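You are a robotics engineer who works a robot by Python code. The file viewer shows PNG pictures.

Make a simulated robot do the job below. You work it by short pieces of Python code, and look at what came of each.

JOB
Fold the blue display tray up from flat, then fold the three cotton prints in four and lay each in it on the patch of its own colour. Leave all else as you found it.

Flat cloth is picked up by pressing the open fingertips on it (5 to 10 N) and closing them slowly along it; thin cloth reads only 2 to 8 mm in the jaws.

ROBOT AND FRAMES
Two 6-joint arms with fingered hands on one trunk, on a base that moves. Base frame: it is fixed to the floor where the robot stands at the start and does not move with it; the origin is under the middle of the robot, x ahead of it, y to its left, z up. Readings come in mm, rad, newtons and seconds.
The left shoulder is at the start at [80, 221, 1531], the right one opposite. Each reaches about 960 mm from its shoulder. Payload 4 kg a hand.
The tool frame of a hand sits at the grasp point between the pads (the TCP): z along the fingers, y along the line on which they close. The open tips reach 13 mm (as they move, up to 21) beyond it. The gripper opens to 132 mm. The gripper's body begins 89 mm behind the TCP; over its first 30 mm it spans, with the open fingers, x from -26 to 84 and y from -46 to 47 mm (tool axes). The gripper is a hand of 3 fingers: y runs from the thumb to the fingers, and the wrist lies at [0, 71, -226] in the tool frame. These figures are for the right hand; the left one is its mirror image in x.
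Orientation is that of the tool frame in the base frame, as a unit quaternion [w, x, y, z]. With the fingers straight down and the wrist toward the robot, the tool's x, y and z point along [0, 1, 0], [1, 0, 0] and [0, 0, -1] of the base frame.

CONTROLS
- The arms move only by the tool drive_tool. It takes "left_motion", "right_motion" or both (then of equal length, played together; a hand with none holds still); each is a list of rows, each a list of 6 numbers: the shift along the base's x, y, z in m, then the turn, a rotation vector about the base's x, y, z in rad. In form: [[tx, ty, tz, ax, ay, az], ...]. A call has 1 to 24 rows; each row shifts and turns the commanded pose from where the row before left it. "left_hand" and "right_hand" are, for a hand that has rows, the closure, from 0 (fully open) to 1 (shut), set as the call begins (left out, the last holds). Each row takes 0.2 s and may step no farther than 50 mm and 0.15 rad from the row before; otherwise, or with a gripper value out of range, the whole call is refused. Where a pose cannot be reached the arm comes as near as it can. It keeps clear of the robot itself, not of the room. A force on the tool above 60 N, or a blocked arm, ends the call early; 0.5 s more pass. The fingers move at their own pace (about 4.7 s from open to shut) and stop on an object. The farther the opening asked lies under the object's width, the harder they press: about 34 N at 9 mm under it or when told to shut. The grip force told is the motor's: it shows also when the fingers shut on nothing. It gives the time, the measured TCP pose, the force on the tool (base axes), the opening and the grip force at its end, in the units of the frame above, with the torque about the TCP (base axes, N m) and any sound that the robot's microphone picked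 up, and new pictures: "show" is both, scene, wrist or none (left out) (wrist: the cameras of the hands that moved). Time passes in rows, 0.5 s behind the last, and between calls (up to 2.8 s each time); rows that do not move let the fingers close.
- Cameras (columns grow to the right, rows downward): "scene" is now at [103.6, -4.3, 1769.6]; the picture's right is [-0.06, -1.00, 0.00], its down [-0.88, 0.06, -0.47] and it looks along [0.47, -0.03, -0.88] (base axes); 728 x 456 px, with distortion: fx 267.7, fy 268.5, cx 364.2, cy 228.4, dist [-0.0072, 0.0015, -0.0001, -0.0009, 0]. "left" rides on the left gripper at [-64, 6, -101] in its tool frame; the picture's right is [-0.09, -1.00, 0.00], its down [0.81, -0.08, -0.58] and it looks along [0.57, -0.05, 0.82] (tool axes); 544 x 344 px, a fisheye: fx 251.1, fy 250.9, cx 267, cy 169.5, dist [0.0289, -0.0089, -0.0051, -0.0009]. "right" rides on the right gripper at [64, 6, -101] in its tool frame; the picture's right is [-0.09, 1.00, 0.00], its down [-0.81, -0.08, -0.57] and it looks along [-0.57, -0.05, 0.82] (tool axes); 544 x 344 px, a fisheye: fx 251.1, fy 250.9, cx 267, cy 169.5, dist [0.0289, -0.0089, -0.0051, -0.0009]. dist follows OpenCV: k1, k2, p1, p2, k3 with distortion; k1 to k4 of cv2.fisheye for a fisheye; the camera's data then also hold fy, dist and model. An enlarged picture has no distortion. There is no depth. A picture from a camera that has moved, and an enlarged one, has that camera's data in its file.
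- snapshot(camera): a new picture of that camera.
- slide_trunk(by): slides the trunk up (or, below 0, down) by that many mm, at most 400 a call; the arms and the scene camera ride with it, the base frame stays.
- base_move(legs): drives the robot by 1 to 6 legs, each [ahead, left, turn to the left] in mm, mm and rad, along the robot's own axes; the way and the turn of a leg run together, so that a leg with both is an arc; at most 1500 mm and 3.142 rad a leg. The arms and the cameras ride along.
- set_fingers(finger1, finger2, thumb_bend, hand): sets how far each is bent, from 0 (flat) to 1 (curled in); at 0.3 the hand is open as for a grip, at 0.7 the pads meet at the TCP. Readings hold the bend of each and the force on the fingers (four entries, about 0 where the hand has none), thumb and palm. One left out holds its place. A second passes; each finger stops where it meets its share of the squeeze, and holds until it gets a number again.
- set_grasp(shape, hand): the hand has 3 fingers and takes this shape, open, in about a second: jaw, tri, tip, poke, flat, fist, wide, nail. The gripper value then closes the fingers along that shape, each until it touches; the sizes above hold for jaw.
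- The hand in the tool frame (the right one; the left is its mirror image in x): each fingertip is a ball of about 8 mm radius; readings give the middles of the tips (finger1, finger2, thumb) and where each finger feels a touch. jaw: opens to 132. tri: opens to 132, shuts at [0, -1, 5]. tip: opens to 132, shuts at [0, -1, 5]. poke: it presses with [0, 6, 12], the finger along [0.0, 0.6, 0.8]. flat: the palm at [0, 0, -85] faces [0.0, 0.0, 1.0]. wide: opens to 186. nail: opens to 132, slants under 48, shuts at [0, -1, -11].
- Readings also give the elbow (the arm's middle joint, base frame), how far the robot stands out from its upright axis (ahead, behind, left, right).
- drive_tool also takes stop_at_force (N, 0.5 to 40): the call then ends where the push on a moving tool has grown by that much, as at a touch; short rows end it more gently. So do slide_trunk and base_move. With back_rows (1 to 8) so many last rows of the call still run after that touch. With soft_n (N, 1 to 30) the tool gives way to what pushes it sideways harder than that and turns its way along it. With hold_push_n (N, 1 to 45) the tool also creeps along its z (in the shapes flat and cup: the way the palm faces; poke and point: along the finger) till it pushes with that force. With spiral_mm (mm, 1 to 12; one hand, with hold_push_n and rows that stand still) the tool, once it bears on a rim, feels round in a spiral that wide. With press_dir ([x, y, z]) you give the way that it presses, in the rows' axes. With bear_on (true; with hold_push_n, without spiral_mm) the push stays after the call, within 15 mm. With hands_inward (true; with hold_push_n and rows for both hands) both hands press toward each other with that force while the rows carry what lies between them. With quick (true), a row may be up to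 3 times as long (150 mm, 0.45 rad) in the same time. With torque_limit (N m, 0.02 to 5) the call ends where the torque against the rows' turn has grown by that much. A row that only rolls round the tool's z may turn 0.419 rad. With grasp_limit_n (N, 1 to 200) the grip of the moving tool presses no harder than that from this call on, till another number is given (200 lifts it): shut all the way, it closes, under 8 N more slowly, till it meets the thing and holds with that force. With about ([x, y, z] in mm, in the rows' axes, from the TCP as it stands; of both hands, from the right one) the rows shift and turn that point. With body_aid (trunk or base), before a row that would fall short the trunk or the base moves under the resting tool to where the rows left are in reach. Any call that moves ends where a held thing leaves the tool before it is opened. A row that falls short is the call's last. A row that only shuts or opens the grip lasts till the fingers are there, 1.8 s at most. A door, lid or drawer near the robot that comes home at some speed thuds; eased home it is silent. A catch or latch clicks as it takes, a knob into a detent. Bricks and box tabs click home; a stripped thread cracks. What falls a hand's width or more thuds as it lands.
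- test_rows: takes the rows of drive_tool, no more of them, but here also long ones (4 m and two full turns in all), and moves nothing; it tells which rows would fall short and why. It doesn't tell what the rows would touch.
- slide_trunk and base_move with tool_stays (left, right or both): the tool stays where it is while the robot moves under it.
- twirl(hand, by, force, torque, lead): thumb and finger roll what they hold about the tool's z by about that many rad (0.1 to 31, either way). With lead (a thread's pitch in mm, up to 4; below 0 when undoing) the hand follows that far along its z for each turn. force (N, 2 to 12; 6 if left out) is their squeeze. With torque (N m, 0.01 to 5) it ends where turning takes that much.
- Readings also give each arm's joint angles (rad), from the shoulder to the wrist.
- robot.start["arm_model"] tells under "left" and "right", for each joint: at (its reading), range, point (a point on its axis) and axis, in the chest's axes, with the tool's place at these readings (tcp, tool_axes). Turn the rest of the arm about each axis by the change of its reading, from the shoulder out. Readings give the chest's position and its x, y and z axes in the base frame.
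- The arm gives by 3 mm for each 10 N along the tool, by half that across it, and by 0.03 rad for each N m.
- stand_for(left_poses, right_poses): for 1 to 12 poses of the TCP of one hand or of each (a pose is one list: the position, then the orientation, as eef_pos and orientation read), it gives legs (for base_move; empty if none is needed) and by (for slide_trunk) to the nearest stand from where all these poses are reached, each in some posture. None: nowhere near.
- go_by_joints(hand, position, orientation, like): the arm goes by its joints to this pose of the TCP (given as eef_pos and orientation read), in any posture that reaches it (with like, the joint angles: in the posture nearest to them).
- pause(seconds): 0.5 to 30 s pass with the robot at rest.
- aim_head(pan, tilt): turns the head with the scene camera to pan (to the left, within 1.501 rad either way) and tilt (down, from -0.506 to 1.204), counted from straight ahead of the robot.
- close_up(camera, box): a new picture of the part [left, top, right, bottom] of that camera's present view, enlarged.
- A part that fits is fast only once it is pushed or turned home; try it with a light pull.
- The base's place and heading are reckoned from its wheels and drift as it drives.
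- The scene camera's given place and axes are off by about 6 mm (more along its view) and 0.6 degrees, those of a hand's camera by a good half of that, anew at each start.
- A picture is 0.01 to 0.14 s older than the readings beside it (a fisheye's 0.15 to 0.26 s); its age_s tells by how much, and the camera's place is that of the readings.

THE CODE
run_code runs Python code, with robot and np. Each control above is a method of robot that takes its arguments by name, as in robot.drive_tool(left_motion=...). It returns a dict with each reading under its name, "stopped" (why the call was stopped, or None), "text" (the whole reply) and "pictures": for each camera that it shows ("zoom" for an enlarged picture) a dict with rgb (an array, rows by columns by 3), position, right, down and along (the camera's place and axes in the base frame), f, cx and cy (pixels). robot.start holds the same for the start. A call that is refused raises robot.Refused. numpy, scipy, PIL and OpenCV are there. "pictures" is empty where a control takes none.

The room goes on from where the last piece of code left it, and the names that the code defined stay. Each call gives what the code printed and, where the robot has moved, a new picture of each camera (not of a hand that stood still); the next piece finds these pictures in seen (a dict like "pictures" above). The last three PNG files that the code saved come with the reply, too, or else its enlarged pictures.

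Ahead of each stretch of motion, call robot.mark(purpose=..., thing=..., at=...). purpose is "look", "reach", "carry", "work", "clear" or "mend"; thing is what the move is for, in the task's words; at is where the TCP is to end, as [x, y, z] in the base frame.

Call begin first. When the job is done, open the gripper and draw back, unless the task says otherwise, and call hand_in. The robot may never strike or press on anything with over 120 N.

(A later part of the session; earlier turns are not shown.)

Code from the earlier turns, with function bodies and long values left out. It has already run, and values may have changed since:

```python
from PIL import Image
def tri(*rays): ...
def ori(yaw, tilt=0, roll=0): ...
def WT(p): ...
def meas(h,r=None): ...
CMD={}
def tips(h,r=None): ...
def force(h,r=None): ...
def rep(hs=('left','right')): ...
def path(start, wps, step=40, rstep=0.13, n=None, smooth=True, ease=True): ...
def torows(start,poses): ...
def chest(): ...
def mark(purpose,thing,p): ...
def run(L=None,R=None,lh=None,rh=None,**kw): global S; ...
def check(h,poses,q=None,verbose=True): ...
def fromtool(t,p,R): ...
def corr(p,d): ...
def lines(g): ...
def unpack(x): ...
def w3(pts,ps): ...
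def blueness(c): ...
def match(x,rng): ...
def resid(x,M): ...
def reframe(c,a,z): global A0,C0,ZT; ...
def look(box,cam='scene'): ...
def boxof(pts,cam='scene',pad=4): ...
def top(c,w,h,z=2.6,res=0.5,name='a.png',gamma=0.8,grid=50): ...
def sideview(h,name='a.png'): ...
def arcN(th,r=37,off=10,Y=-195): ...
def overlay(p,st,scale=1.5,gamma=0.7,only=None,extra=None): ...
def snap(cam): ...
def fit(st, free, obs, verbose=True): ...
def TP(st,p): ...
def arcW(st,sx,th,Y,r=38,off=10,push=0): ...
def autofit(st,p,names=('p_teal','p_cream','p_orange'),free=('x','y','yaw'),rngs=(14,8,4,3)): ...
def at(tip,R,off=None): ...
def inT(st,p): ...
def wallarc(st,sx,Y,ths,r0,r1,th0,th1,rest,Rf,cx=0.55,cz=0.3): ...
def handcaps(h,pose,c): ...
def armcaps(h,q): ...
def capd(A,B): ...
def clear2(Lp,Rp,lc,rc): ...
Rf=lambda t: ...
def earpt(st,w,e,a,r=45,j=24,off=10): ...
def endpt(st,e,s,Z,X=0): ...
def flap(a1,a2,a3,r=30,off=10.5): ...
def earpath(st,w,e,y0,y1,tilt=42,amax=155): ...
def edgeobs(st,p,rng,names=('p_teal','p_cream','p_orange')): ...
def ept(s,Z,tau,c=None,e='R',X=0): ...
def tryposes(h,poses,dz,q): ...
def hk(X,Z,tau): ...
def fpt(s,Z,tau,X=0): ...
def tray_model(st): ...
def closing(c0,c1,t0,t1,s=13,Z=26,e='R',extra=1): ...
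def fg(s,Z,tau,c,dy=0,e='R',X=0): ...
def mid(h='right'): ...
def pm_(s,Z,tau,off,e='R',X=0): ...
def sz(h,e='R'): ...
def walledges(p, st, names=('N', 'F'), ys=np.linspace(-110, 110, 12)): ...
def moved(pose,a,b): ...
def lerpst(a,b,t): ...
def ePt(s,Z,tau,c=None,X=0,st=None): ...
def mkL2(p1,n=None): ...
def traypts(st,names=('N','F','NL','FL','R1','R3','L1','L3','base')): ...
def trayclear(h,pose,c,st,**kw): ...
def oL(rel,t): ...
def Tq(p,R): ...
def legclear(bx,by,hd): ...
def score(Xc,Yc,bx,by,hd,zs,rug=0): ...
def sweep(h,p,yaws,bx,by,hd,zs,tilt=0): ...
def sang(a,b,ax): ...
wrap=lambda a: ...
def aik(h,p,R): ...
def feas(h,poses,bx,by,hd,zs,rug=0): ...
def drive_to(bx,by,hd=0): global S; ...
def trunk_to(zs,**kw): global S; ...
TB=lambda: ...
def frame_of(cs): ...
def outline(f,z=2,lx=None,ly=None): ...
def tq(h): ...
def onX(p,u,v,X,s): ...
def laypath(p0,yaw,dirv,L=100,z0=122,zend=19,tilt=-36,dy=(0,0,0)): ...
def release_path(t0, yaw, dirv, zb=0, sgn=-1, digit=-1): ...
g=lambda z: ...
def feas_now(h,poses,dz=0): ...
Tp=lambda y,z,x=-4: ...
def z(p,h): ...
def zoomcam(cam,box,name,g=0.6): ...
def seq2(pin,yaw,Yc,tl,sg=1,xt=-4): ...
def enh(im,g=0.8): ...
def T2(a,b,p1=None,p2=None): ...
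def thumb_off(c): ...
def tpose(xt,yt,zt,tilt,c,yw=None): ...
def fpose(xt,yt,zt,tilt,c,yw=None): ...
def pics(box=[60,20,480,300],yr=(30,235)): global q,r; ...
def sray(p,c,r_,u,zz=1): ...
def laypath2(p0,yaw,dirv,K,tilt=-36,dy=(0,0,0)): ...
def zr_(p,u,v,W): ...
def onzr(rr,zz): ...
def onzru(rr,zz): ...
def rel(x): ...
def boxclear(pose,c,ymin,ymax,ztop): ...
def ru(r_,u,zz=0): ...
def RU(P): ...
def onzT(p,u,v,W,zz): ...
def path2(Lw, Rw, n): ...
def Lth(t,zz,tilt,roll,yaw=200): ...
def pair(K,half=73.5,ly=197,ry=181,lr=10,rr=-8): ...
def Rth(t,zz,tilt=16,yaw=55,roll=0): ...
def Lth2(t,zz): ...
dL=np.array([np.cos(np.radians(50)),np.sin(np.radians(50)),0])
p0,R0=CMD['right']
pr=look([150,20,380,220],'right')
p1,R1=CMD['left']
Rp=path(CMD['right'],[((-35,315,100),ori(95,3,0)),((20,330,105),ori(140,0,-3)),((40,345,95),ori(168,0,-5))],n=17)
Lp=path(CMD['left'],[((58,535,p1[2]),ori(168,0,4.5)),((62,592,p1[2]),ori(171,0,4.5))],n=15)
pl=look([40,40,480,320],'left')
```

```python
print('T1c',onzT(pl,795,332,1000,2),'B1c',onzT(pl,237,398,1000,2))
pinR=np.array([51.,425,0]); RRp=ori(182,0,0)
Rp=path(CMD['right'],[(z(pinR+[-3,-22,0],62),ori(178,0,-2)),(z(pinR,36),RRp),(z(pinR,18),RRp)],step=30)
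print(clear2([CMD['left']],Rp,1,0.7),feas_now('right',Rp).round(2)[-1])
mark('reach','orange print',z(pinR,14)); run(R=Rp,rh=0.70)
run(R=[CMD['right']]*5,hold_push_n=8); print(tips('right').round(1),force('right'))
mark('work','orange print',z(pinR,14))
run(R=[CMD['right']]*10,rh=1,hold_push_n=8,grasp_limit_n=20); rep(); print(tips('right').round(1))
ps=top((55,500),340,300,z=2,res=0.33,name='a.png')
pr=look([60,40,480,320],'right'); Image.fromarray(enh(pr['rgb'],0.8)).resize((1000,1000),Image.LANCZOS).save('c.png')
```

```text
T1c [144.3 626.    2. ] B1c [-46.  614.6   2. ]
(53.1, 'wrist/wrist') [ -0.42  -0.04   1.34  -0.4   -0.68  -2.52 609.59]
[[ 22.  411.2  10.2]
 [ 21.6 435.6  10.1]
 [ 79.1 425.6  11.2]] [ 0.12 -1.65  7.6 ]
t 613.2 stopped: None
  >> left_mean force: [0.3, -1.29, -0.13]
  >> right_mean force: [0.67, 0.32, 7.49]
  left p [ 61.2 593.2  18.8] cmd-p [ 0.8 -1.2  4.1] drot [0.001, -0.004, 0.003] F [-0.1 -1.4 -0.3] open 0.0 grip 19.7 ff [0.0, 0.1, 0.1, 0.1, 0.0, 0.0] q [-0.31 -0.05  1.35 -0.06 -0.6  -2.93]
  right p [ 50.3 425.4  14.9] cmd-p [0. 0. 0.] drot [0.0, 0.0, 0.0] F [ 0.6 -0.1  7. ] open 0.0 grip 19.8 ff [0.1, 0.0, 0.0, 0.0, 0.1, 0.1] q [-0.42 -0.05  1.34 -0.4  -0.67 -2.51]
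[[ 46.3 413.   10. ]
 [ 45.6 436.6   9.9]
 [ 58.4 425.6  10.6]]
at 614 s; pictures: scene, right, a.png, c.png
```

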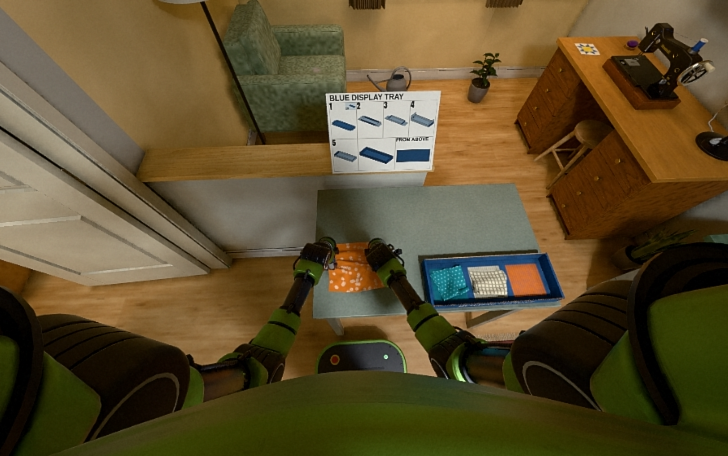

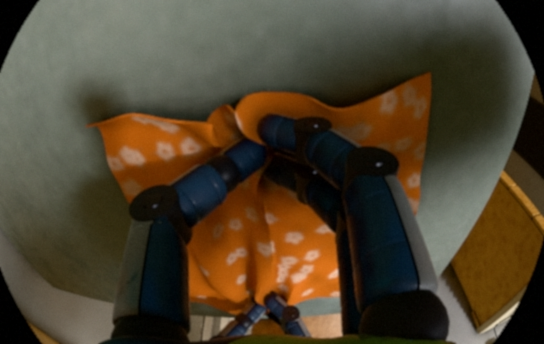

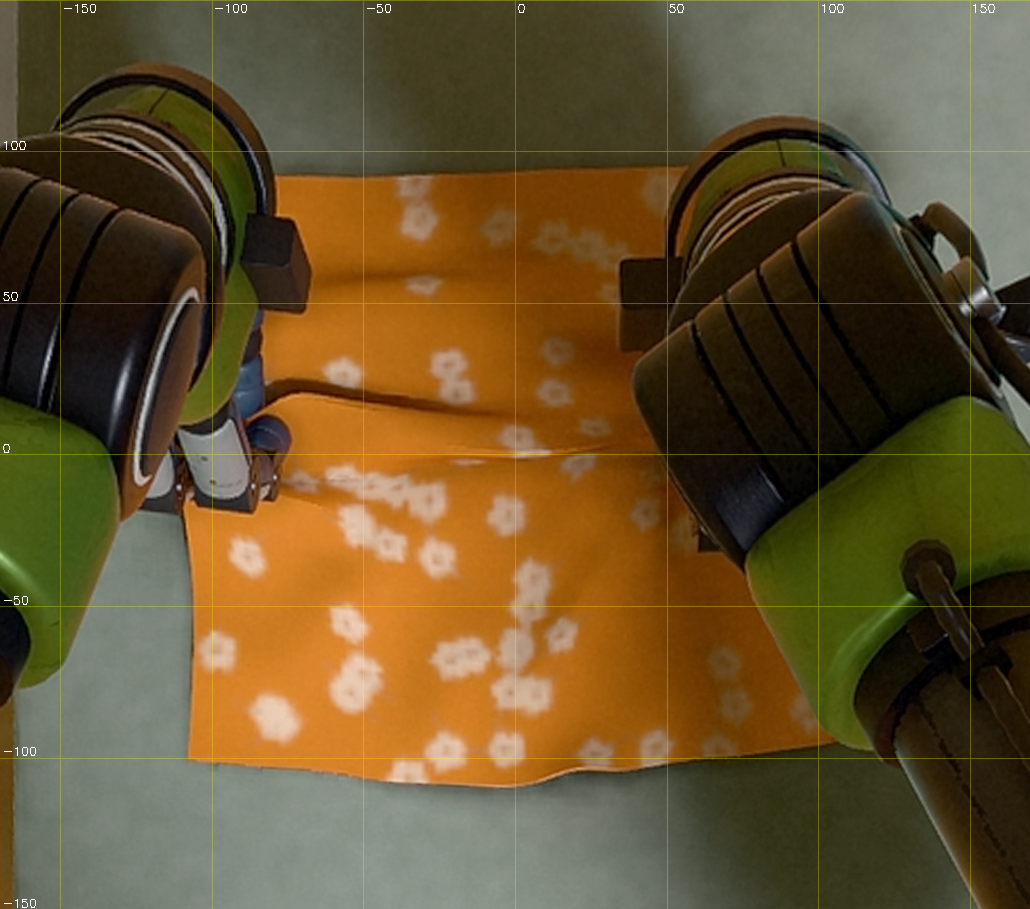

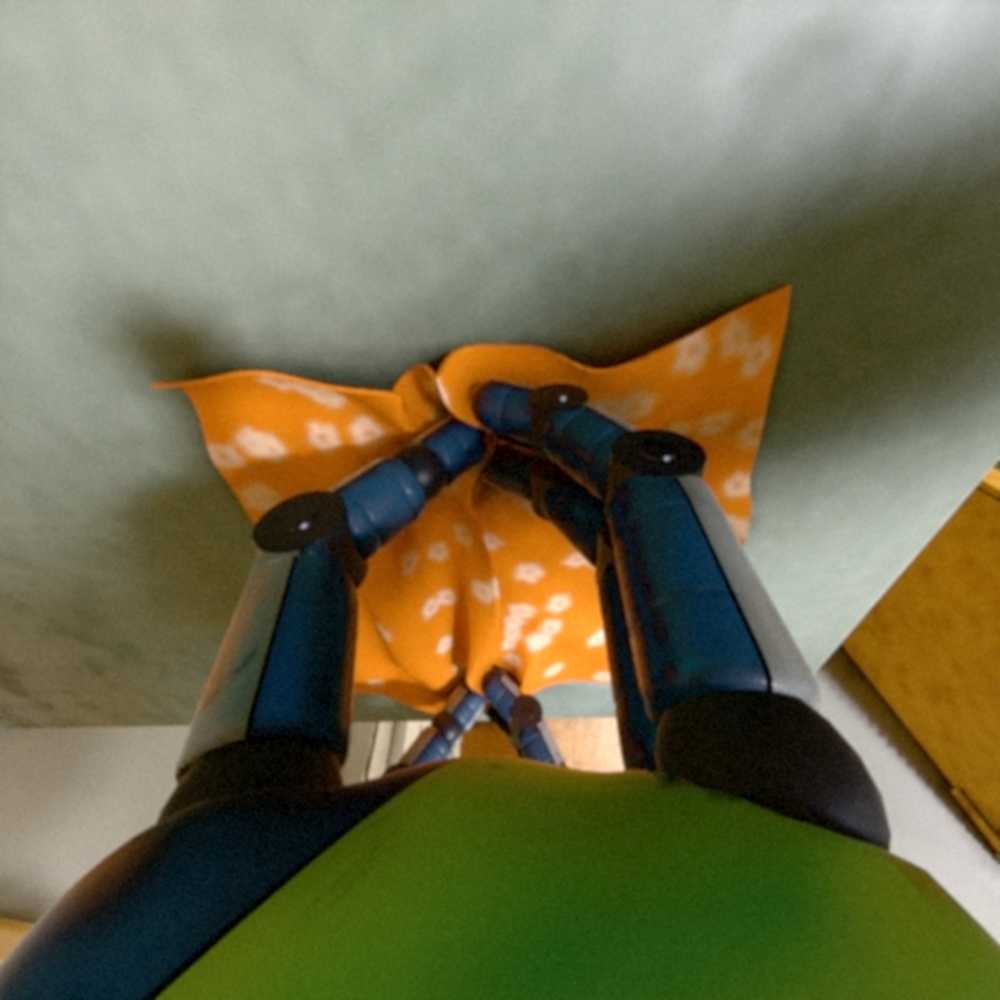

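```python
pL0=CMD['left'][0].copy(); pR0=CMD['right'][0].copy(); pL0[2]=0; pR0[2]=0
zs=[(24,0),(38,0),(56,0),(76,0),(96,0),(115,0),(132,.08),(146,.3),(154,.62),(157,.9),(157,1)]
eL=np.array([112.,593.5,0]); eR=np.array([112.,424.5,0])
Lp=[(z(pL0+(eL-pL0)*k,h+2*(i==0)),ori(171+11*min(1,(i+1)/7),0,4.5-2.5*min(1,(i+1)/7))) for i,(h,k) in enumerate(zs)]
Rp=[(z(pR0+(eR-pR0)*k,h),ori(182-2*min(1,(i+1)/7),0,-2*min(1,(i+1)/7))) for i,(h,k) in enumerate(zs)]
print(clear2(Lp,Rp,1,1),feas_now('left',Lp).round(2)[-1],feas_now('right',Rp).round(2)[-1])
mark('work','orange print',Rp[-1][0]); run(L=Lp,R=Rp); rep()
ps=look(boxof([(80,650,20),(140,650,160),(140,370,160),(80,370,20)],pad=2)); Image.fromarray(enh(ps['rgb'],0.8)).resize((1456,906),Image.LANCZOS).save('a.png')
pl=look([170,0,380,200],'left'); Image.fromarray(enh(pl['rgb'],0.7)).resize((900,900),Image.LANCZOS).save('b.png')
pr=look([170,0,380,200],'right'); Image.fromarray(enh(pr['rgb'],0.7)).resize((900,900),Image.LANCZOS).save('c.png')
```

```text
(34.7, 'wrist/wrist') [ -0.33   0.03   1.67  -0.24  -1.04  -2.72 537.96] [ -0.34   0.04   1.66  -0.22  -1.04  -2.74 539.59]
t 617.5 stopped: None
  left p [111.1 594.5 152.9] cmd-p [ 0.9 -1.   4.1] drot [0.001, -0.003, 0.001] F [-0.5 -1.9 -0.1] open 0.0 grip 19.6 ff [0.1, 0.0, 0.0, 0.1, 0.0, 0.0] q [-0.33  0.02  1.68 -0.24 -1.04 -2.72]
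  right p [110.7 423.3 154.3] cmd-p [1.3 1.2 2.7] drot [0.002, 0.002, -0.005] F [ 0.5  1.7 -0.7] open 0.0 grip 19.6 ff [0.1, 0.1, 0.1, 0.0, 0.1, 0.1] q [-0.35  0.02  1.68 -0.23 -1.03 -2.74]
at 619 s; pictures: scene, right, left, a.png, b.png, c.png
```

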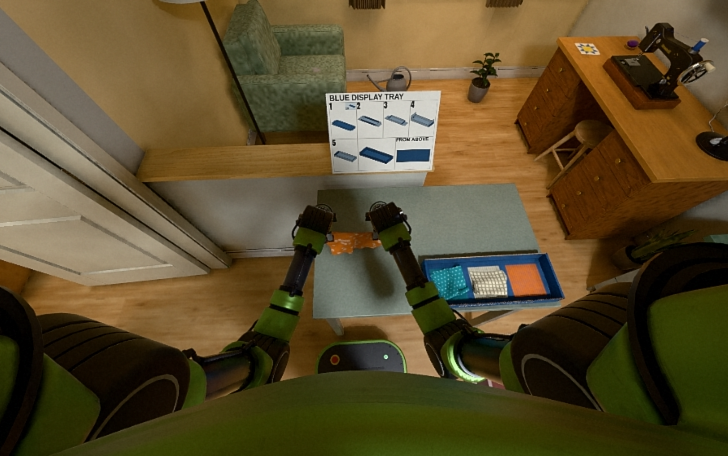

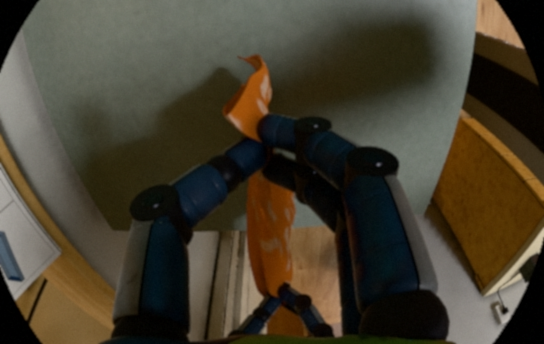

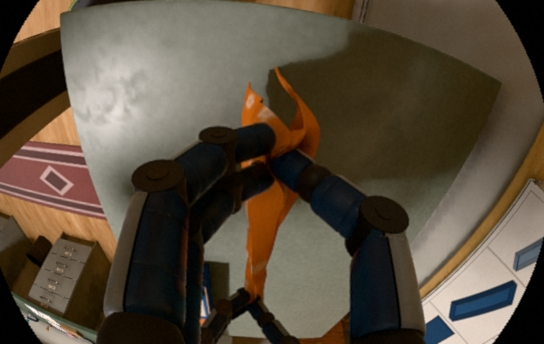

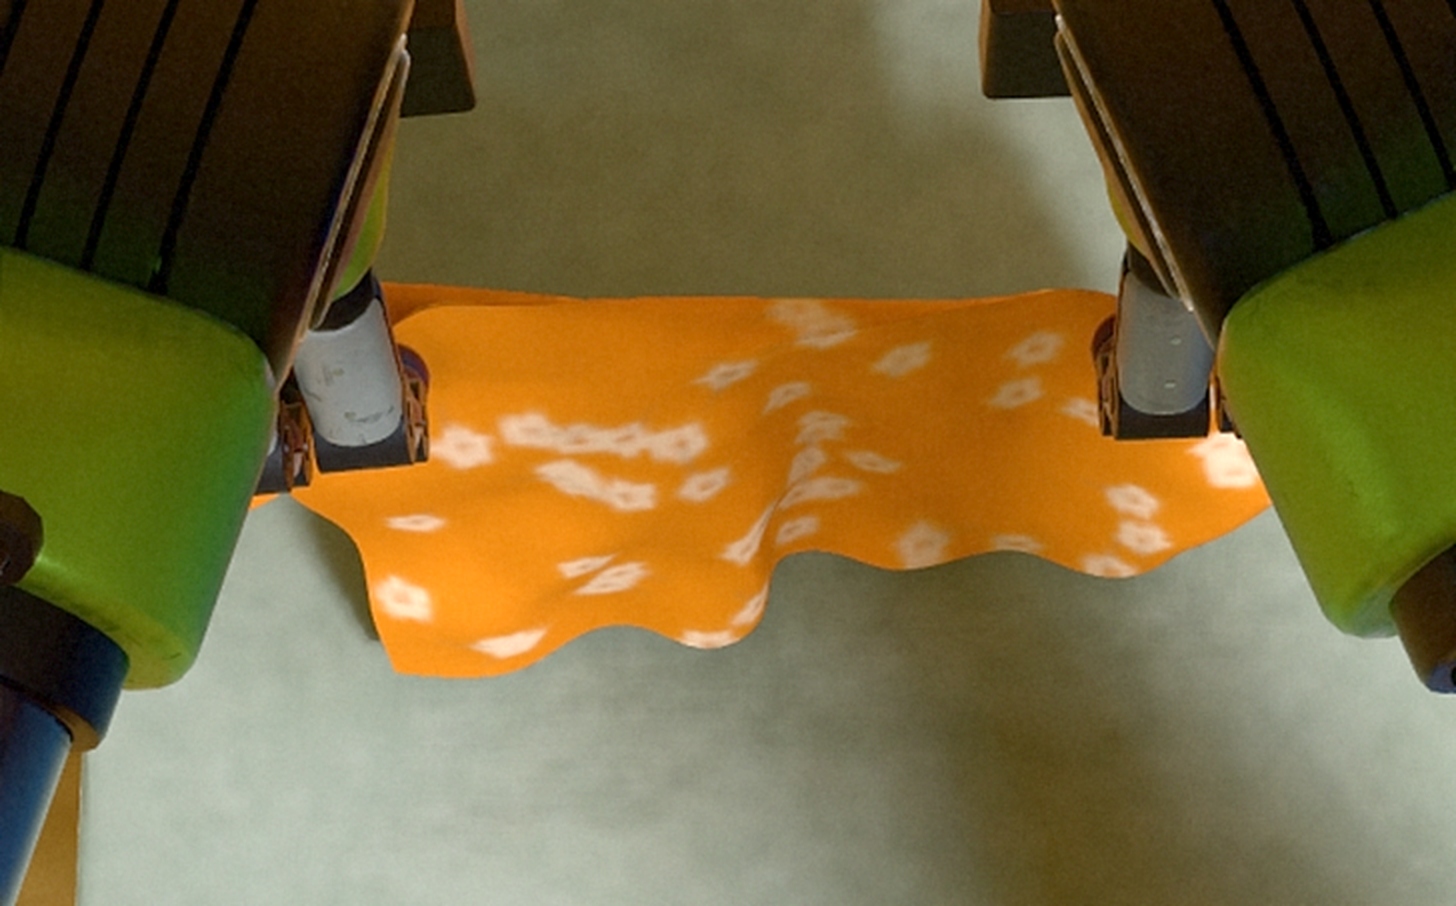

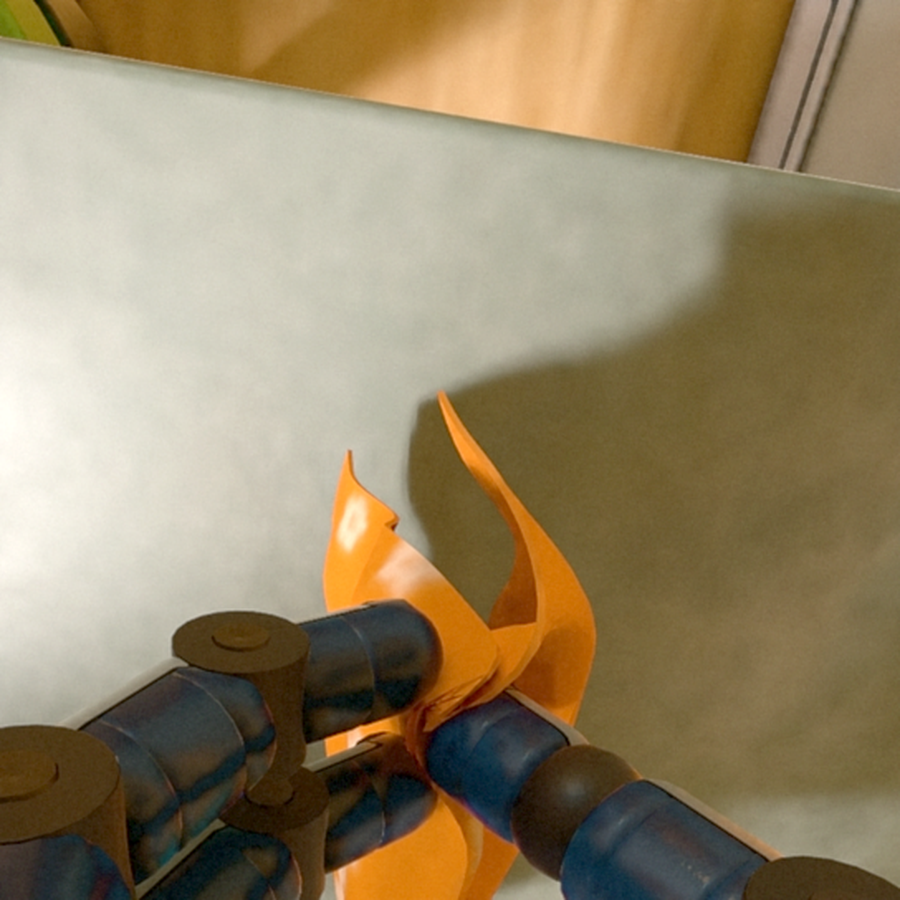

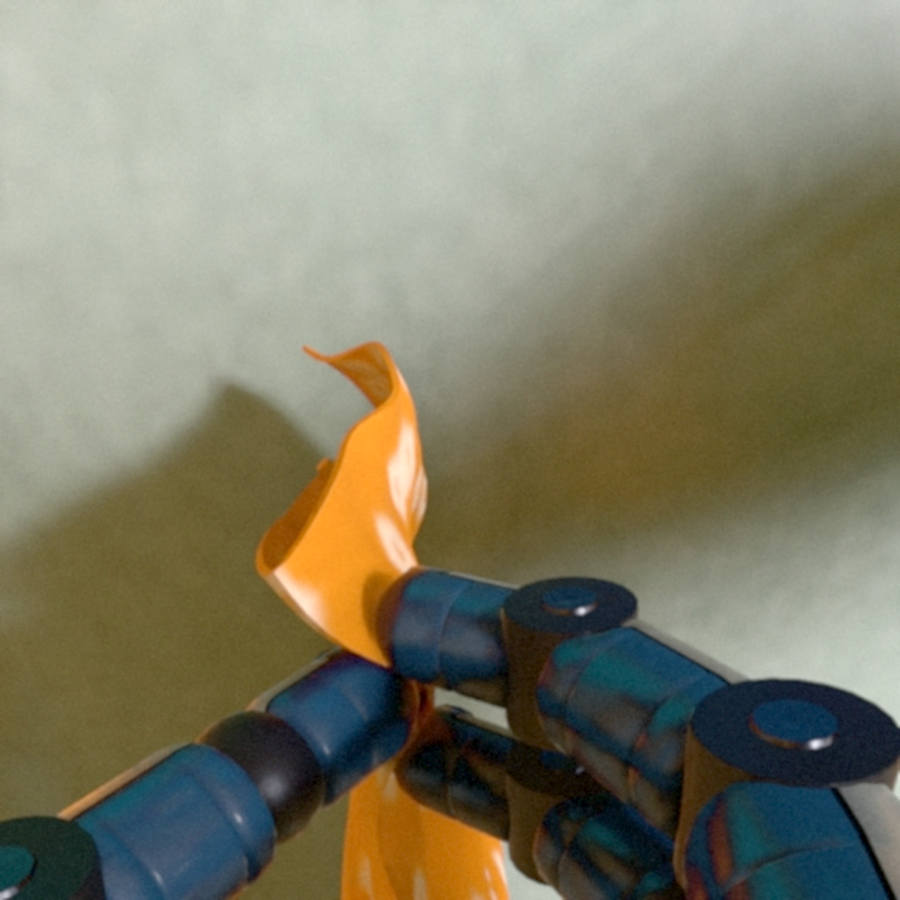

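```python
x,e=tri(zr_(pl,349,451,900),zr_(ps,395,671,1456)); print('B1c',WT(x).round(0),e)
for zz in (30,45,60): print(zz,'T1c',onzT(pl,441,391,900,zz),'B2c',onzT(pr,304,347,900,zz),'T2c',onzT(pr,325,462,900,zz))
tow=np.array([-1.,0,0])
KK=[(2,146,.04),(10,132,.12),(24,121,.22),(44,107,.36),(66,88,.52),(86,66,.68),(103,45,.84),(116,28,.96),(122,22,1)]
pL1=CMD['left'][0].copy(); pR1=CMD['right'][0].copy()
LL=[(z(pL1+tow*d,h),ori(183,-36*k,2)) for d,h,k in KK]; RRw=[(z(pR1+tow*d,h),ori(179,-36*k,-2)) for d,h,k in KK]
Lp,Rp=path2(LL,RRw,14)
print(clear2(Lp,Rp,1,1)); print(feas_now('left',Lp).round(2)[[3,8,-1]],feas_now('right',Rp).round(2)[[3,8,-1]]); print(check('left',Lp),check('right',Rp))
print(robot.test_rows(left_motion=torows(CMD['left'],Lp),right_motion=torows(CMD['right'],Rp))['text'][:400])
```

```text
B1c [ 94. 594.  27.] [1.9, 1.9]
30 T1c [114.2 613.3  30. ] B2c [135.  398.3  30. ] T2c [134. 426.  30.]
45 T1c [113.3 616.7  45. ] B2c [133.2 395.5  45. ] T2c [132.2 421.4  45. ]
60 T1c [112.3 620.2  60. ] B2c [131.3 392.7  60. ] T2c [130.4 416.7  60. ]
(19.6, 'wrist/wrist')
[[ -0.4   -0.11   1.67  -0.44  -0.81  -2.5  537.1 ]
 [ -0.57  -0.3    1.6   -1.13  -0.6   -1.75 555.58]
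 [ -0.81  -0.31   1.31  -1.76  -0.84  -0.98 615.59]] [[ -0.41  -0.11   1.67  -0.42  -0.8   -2.52 538.49]
 [ -0.58  -0.29   1.59  -1.12  -0.58  -1.77 556.5 ]
 [ -0.82  -0.31   1.3   -1.78  -0.82  -0.98 616.15]]
left n 14 err [0.04 0.  ] margin [1.06 0.83 0.88 1.11 0.99 0.31] min|q5| 0.6 end [-0.81 -0.31  1.32 -1.76 -0.84 -0.99]
right n 14 err [0.05 0.  ] margin [1.05 0.83 0.88 1.09 1.   0.29] min|q5| 0.58 end [-0.82 -0.31  1.32 -1.77 -0.82 -0.99]
True True
every row is in reach
left fingertips at the last pose, as now bent (base frame): [[473.0, 556.0, 830.0], [485.0, 536.0, 831.0], [488.0, 551.0, 840.0]]
right fingertips at the last pose, as now bent (base frame): [[544.0, 375.0, 832.0], [536.0, 397.0, 833.0], [549.0, 389.0, 841.0]]
at 619 s; pictures: scene
```

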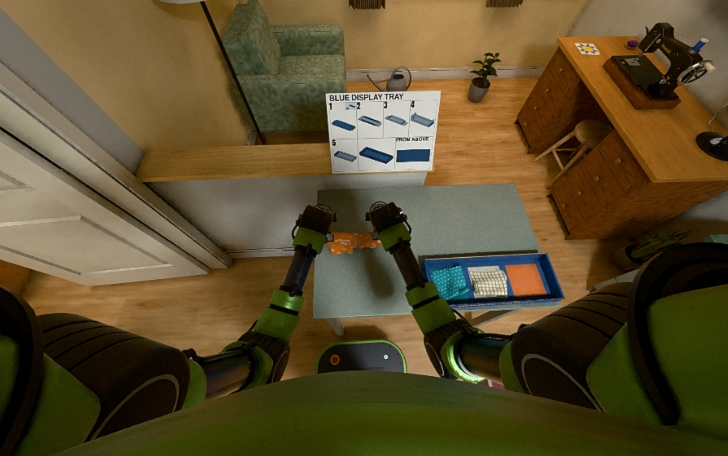

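```python
KK=[(0,143,.03),(8,130,.1),(24,124,.2),(46,116,.33),(70,99,.5),(92,76,.67),(111,51,.84),(125,31,.96),(131,24.5,1)]
LL=[(z(pL1+tow*d,h),ori(183,-36*k,3)) for d,h,k in KK]; RRw=[(z(pR1+tow*d,h-1),ori(179,-36*k,-3)) for d,h,k in KK]
Lp,Rp=path2(LL,RRw,15); print(clear2(Lp,Rp,1,1))
mark('work','orange print',Rp[-1][0]); run(L=Lp,R=Rp); rep(); print(tips('left').round(1),tips('right').round(1))
ps=top((50,508),340,220,z=3,res=0.3,name='a.png')
pl=look([180,20,460,260],'left'); Image.fromarray(enh(pl['rgb'],0.7)).resize((900,900),Image.LANCZOS).save('b.png')
pr=look([80,10,360,250],'right'); Image.fromarray(enh(pr['rgb'],0.7)).resize((900,900),Image.LANCZOS).save('c.png')
```

```text
(24.6, 'wrist/wrist')
t 622.4 stopped: None
  left p [-19.8 594.5  21. ] cmd-p [ 0.8 -1.   3.5] drot [-0.0, 0.0, 0.002] F [-1.4 -2.9  3.4] open 0.0 grip 20.0 ff [0.0, 0.1, 0.0, 0.0, 0.1, 0.1] q [-0.85 -0.33  1.32 -1.75 -0.87 -0.95]
  right p [-20.8 423.7  21.1] cmd-p [1.8 0.8 2.4] drot [0.003, -0.001, -0.002] F [1.7 2.  0.9] open 0.0 grip 20.5 ff [0.0, 0.0, 0.0, 0.0, 0.0, 0.0] q [-0.86 -0.33  1.32 -1.76 -0.85 -0.96]
[[-23.7 605.5  12.9]
 [-18.2 582.5  14.6]
 [-12.1 594.7  21.8]] [[-21.8 411.9  14. ]
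 [-21.2 435.4  15. ]
 [-13.2 422.8  22.4]]
at 622 s; pictures: scene, right, left, a.png, b.png, c.png
```

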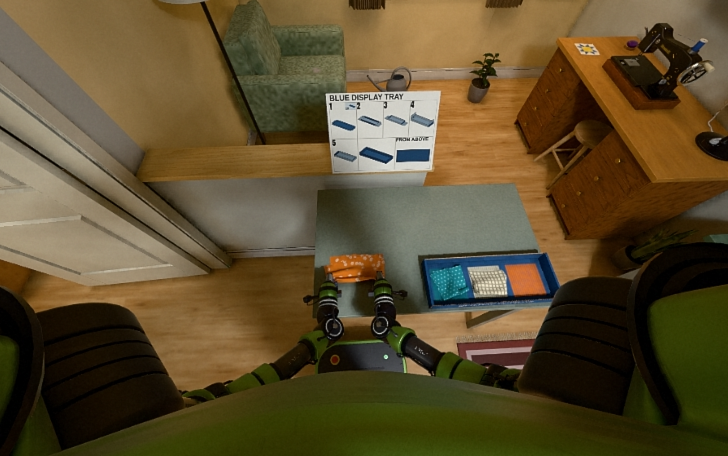

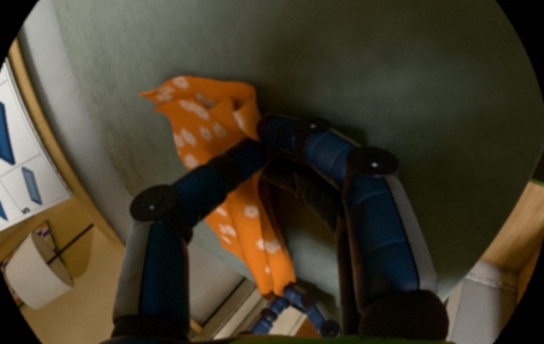

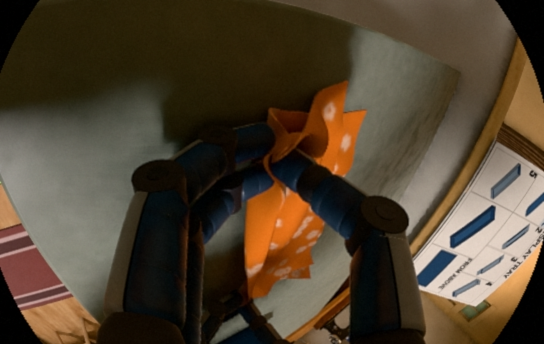

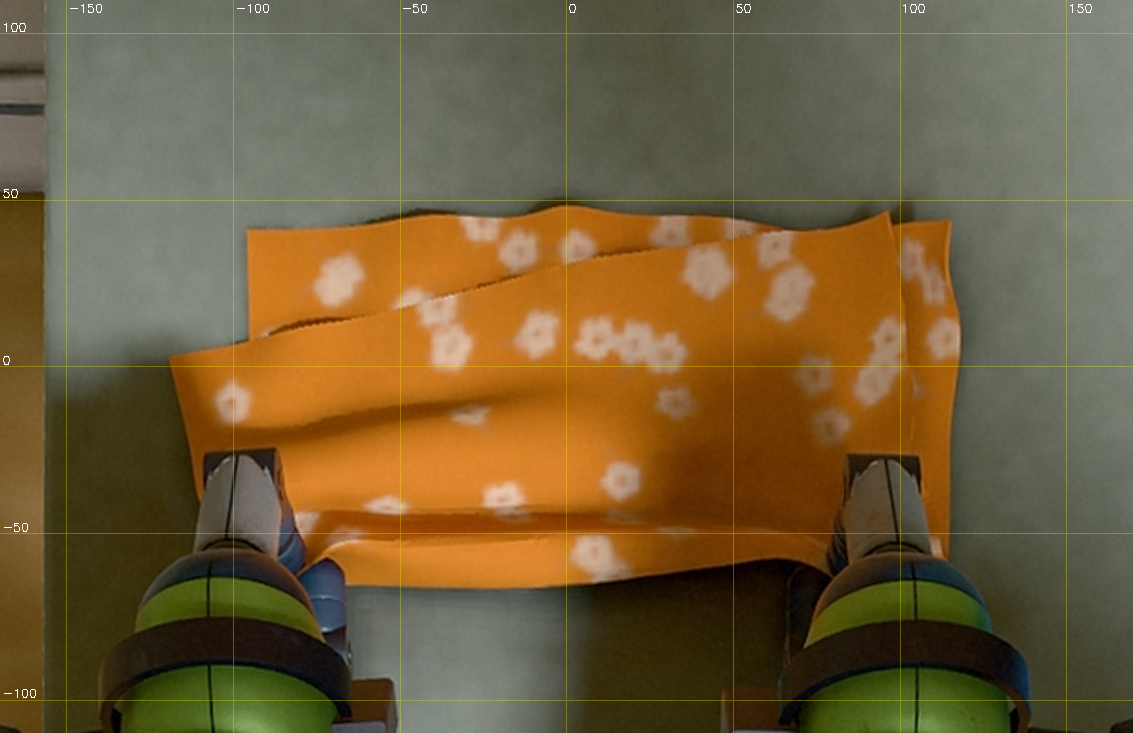

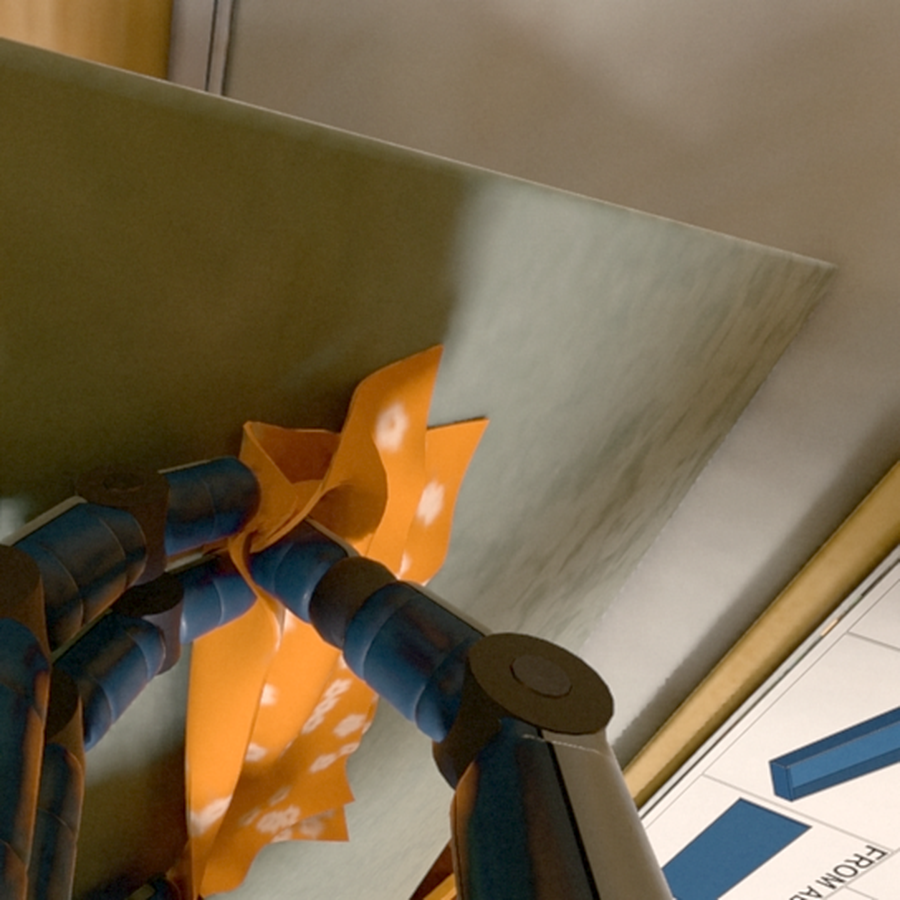

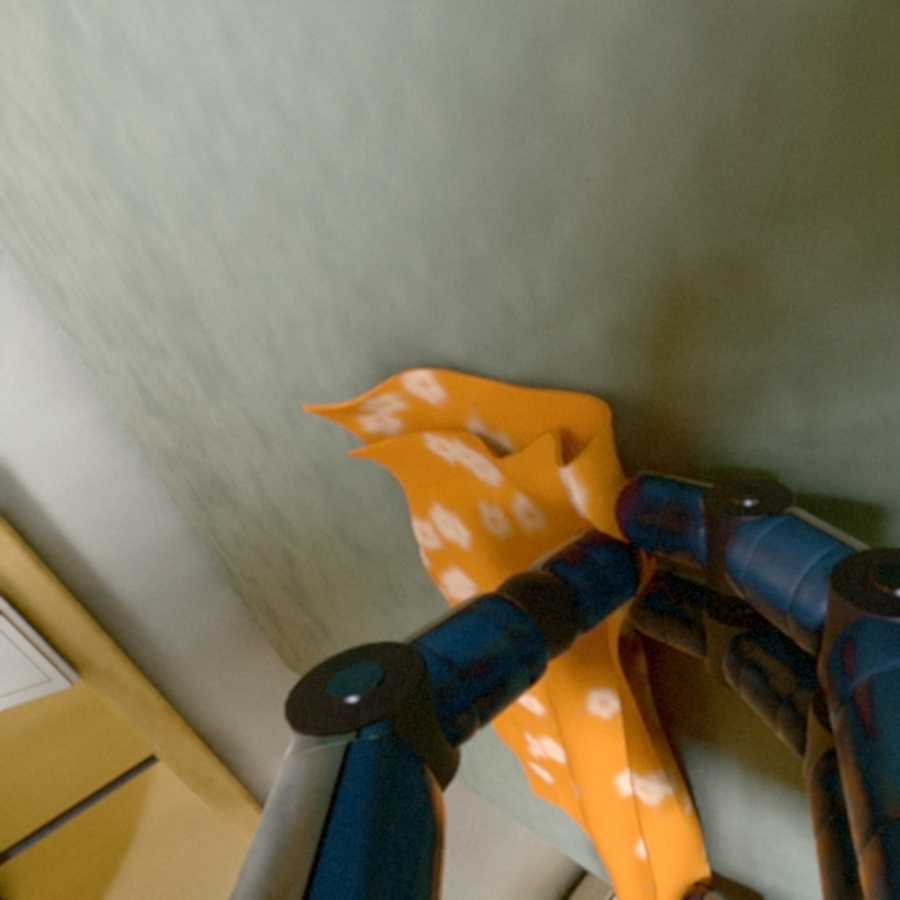

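```python
tL=tips('left')[2]; tR=tips('right')[2]
offL=CMD['left'][0]-meas('left')[0]; offR=CMD['right'][0]-meas('right')[0]
def rel(t0,yaw,roll,zb,off):
    K_=[(0,20,31,.93),(2,20,24,.87),(9,19.5,16,.85),(18,19,11,.85),(28,19,11,.85),(39,21,11,.85),(46,32,10,.85),(48,54,8,.85)]
    return [(lambda P:(P[0]+off,P[1]))(at(z(t0,h+zb)+tow*d,ori(yaw,-t,roll),thumb_off(c))) for d,h,t,c in K_]
LL=rel(tL,183,3,2.5,offL); RR=rel(tR,179,-3,1.0,offR)
L2=path(LL[-1],[((-35,660,95),ori(192,0,8)),((0,700,105),ori(198,5,12))],step=36,ease=False)
R2=path(RR[-1],[((-45,385,95),ori(165,-3,-5)),((-15,335,110),ori(145,0,-4))],n=len(L2),ease=False)
print(len(L2),clear2(LL+L2,RR+R2,.85,.85),np.abs(np.array(torows(CMD['right'],RR+R2))).max(0).round(3),feas_now('left',L2).round(2)[-1],feas_now('right',R2).round(2)[-1])
```

```text
4 (26.9, 'wrist/wrist') [0.03 0.02 0.03 0.05 0.13 0.15] [  0.02  -0.29   1.83  -0.01  -0.9   -2.78 497.4 ] [ -0.31  -0.31   1.86  -0.56  -1.11  -2.06 490.23]
at 622 s; pictures: none, as the robot has not moved
```

```python
L2=path(LL[-1],[((-35,650,90),ori(191,0,8)),((5,690,90),ori(198,6,14))],n=5,ease=False)
R2=path(RR[-1],[((-45,388,95),ori(167,-3,-5)),((-10,345,105),ori(150,0,-4))],n=5,ease=False)
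mark('clear','orange print',R2[-1][0]); run(LL+L2,RR+R2,0.85,0.85); rep()
ps=top((35,508),320,200,z=3,res=0.28,name='a.png')
pl=look([170,70,400,260],'left'); Image.fromarray(enh(pl['rgb'],0.7)).resize((900,900),Image.LANCZOS).save('b.png')
pr=look([200,70,420,260],'right'); Image.fromarray(enh(pr['rgb'],0.7)).resize((900,900),Image.LANCZOS).save('c.png')
```

```text
t 625.7 stopped: None
  left p [  4.2 691.6  86.1] cmd-p [ 0.8 -1.6  3.9] drot [0.002, -0.002, 0.004] F [-1.4 -1.4  0.4] open 20.6 grip 0.1 ff [0.0, 0.0, 0.0, 0.1, 0.0, 0.0] q [ 0.02 -0.28  1.77  0.04 -0.85 -2.79]
  right p [-11.5 344.3 102.1] cmd-p [1.5 0.7 2.9] drot [-0.003, -0.005, -0.002] F [-0.8 -0.1  0.2] open 18.0 grip 0.0 ff [0.1, 0.0, 0.0, 0.0, 0.0, 0.0] q [-0.32 -0.31  1.84 -0.53 -1.05 -2.12]
at 626 s; pictures: scene, right, left, a.png, b.png, c.png
```

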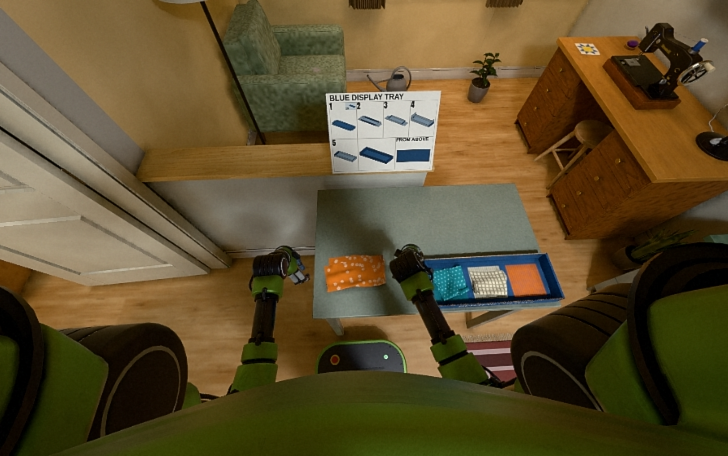

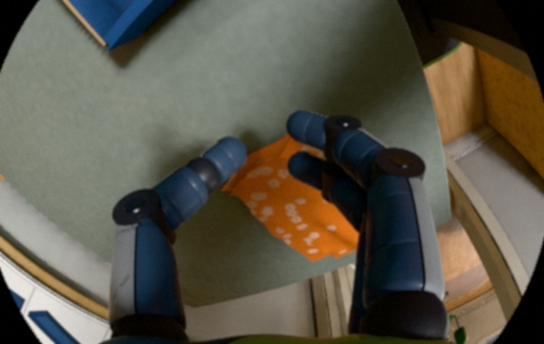

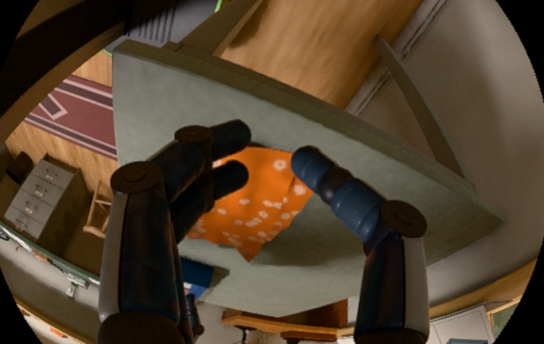

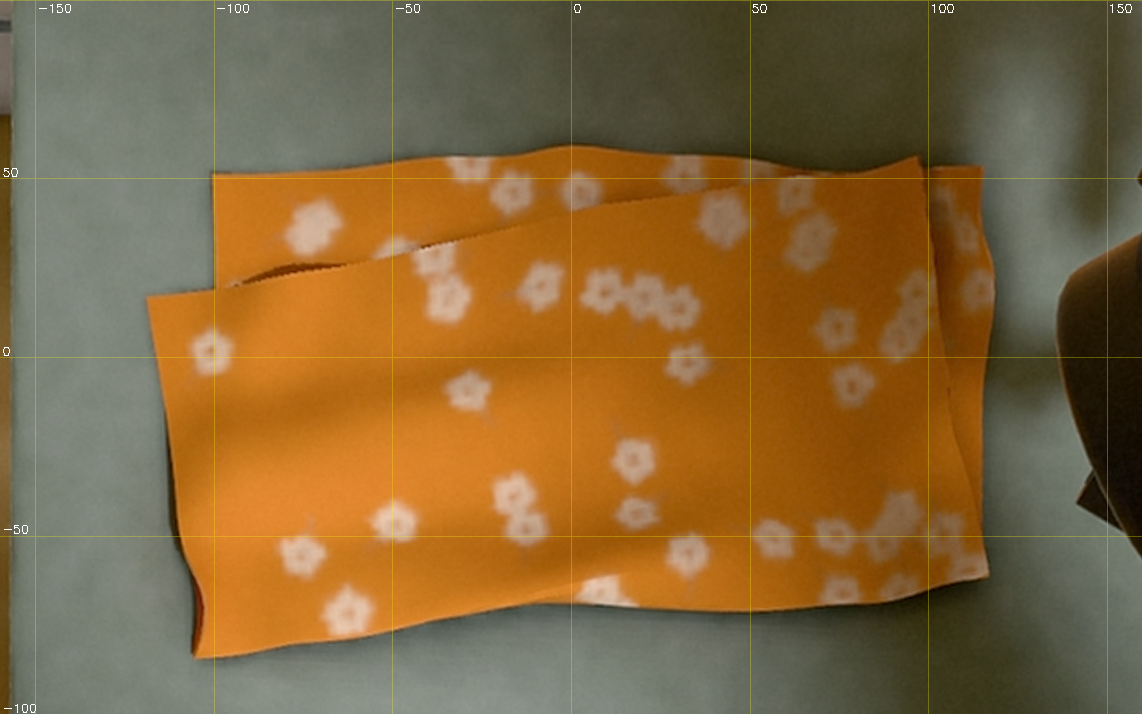

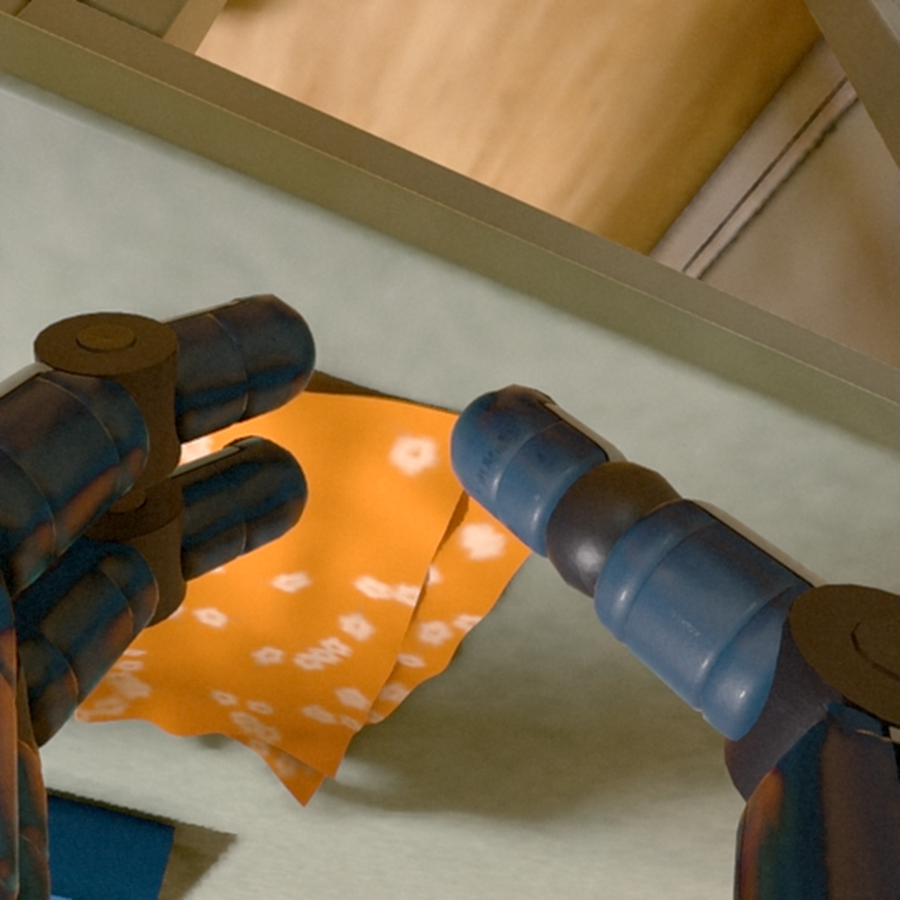

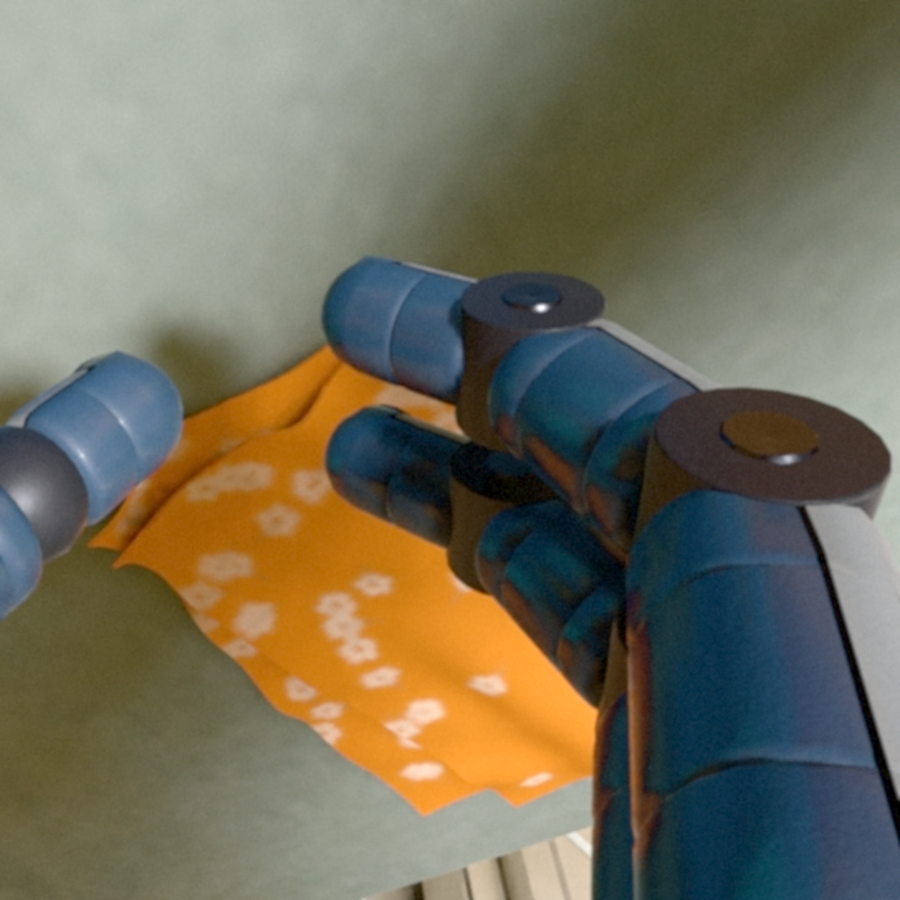

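```python
cR=0.55; cL=0.75
Pr=at((58.5,395,13.5),ori(171,0,0),thumb_off(cR))
def Lth3(t,zz): return at(z(t,zz),ori(195,15,12),thumb_off(cL))
tL=np.array([41.5,618,0])
Rp=path(CMD['right'],[(Pr[0]+[-4,-12,40],ori(167,0,-1)),(Pr[0]+[0,0,3],Pr[1])],n=8)
Lp=path(CMD['left'],[Lth3(tL+[-2,12,0],48),Lth3(tL,17)],n=8)
print(clear2(Lp,Rp,cL,cR),feas_now('left',Lp).round(2)[-1],feas_now('right',Rp).round(2)[-1])
mark('mend','orange print',Lth3(tL+[33,-4,0],10)[0]); run(L=Lp,R=Rp,lh=cL,rh=cR)
run(L=[CMD['left']]*5,R=[CMD['right']]*5,hold_push_n=5); print(tips('left').round(1),tips('right').round(1),force('left'),force('right'))
pl=look([170,40,420,240],'left'); Image.fromarray(enh(pl['rgb'],0.7)).resize((800,800),Image.LANCZOS).save('b.png')
pr=look([100,40,400,260],'right'); Image.fromarray(enh(pr['rgb'],0.7)).resize((800,800),Image.LANCZOS).save('c.png')
```

```text
(109.0, 'wrist/wrist') [ -0.2   -0.08   1.42  -0.03  -0.86  -2.62 593.86] [ -0.43  -0.13   1.43  -0.53  -0.77  -2.27 590.67]
[[ -8.1 620.   19.5]
 [ -2.4 597.9  24.1]
 [ 41.6 619.6  10.8]] [[-20.5 394.2  10.5]
 [-15.8 417.4  11.1]
 [ 57.8 393.4  10.6]] [0.4  0.49 6.3 ] [-0.38  0.68  4.8 ]
at 629 s; pictures: scene, right, left, b.png, c.png
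```

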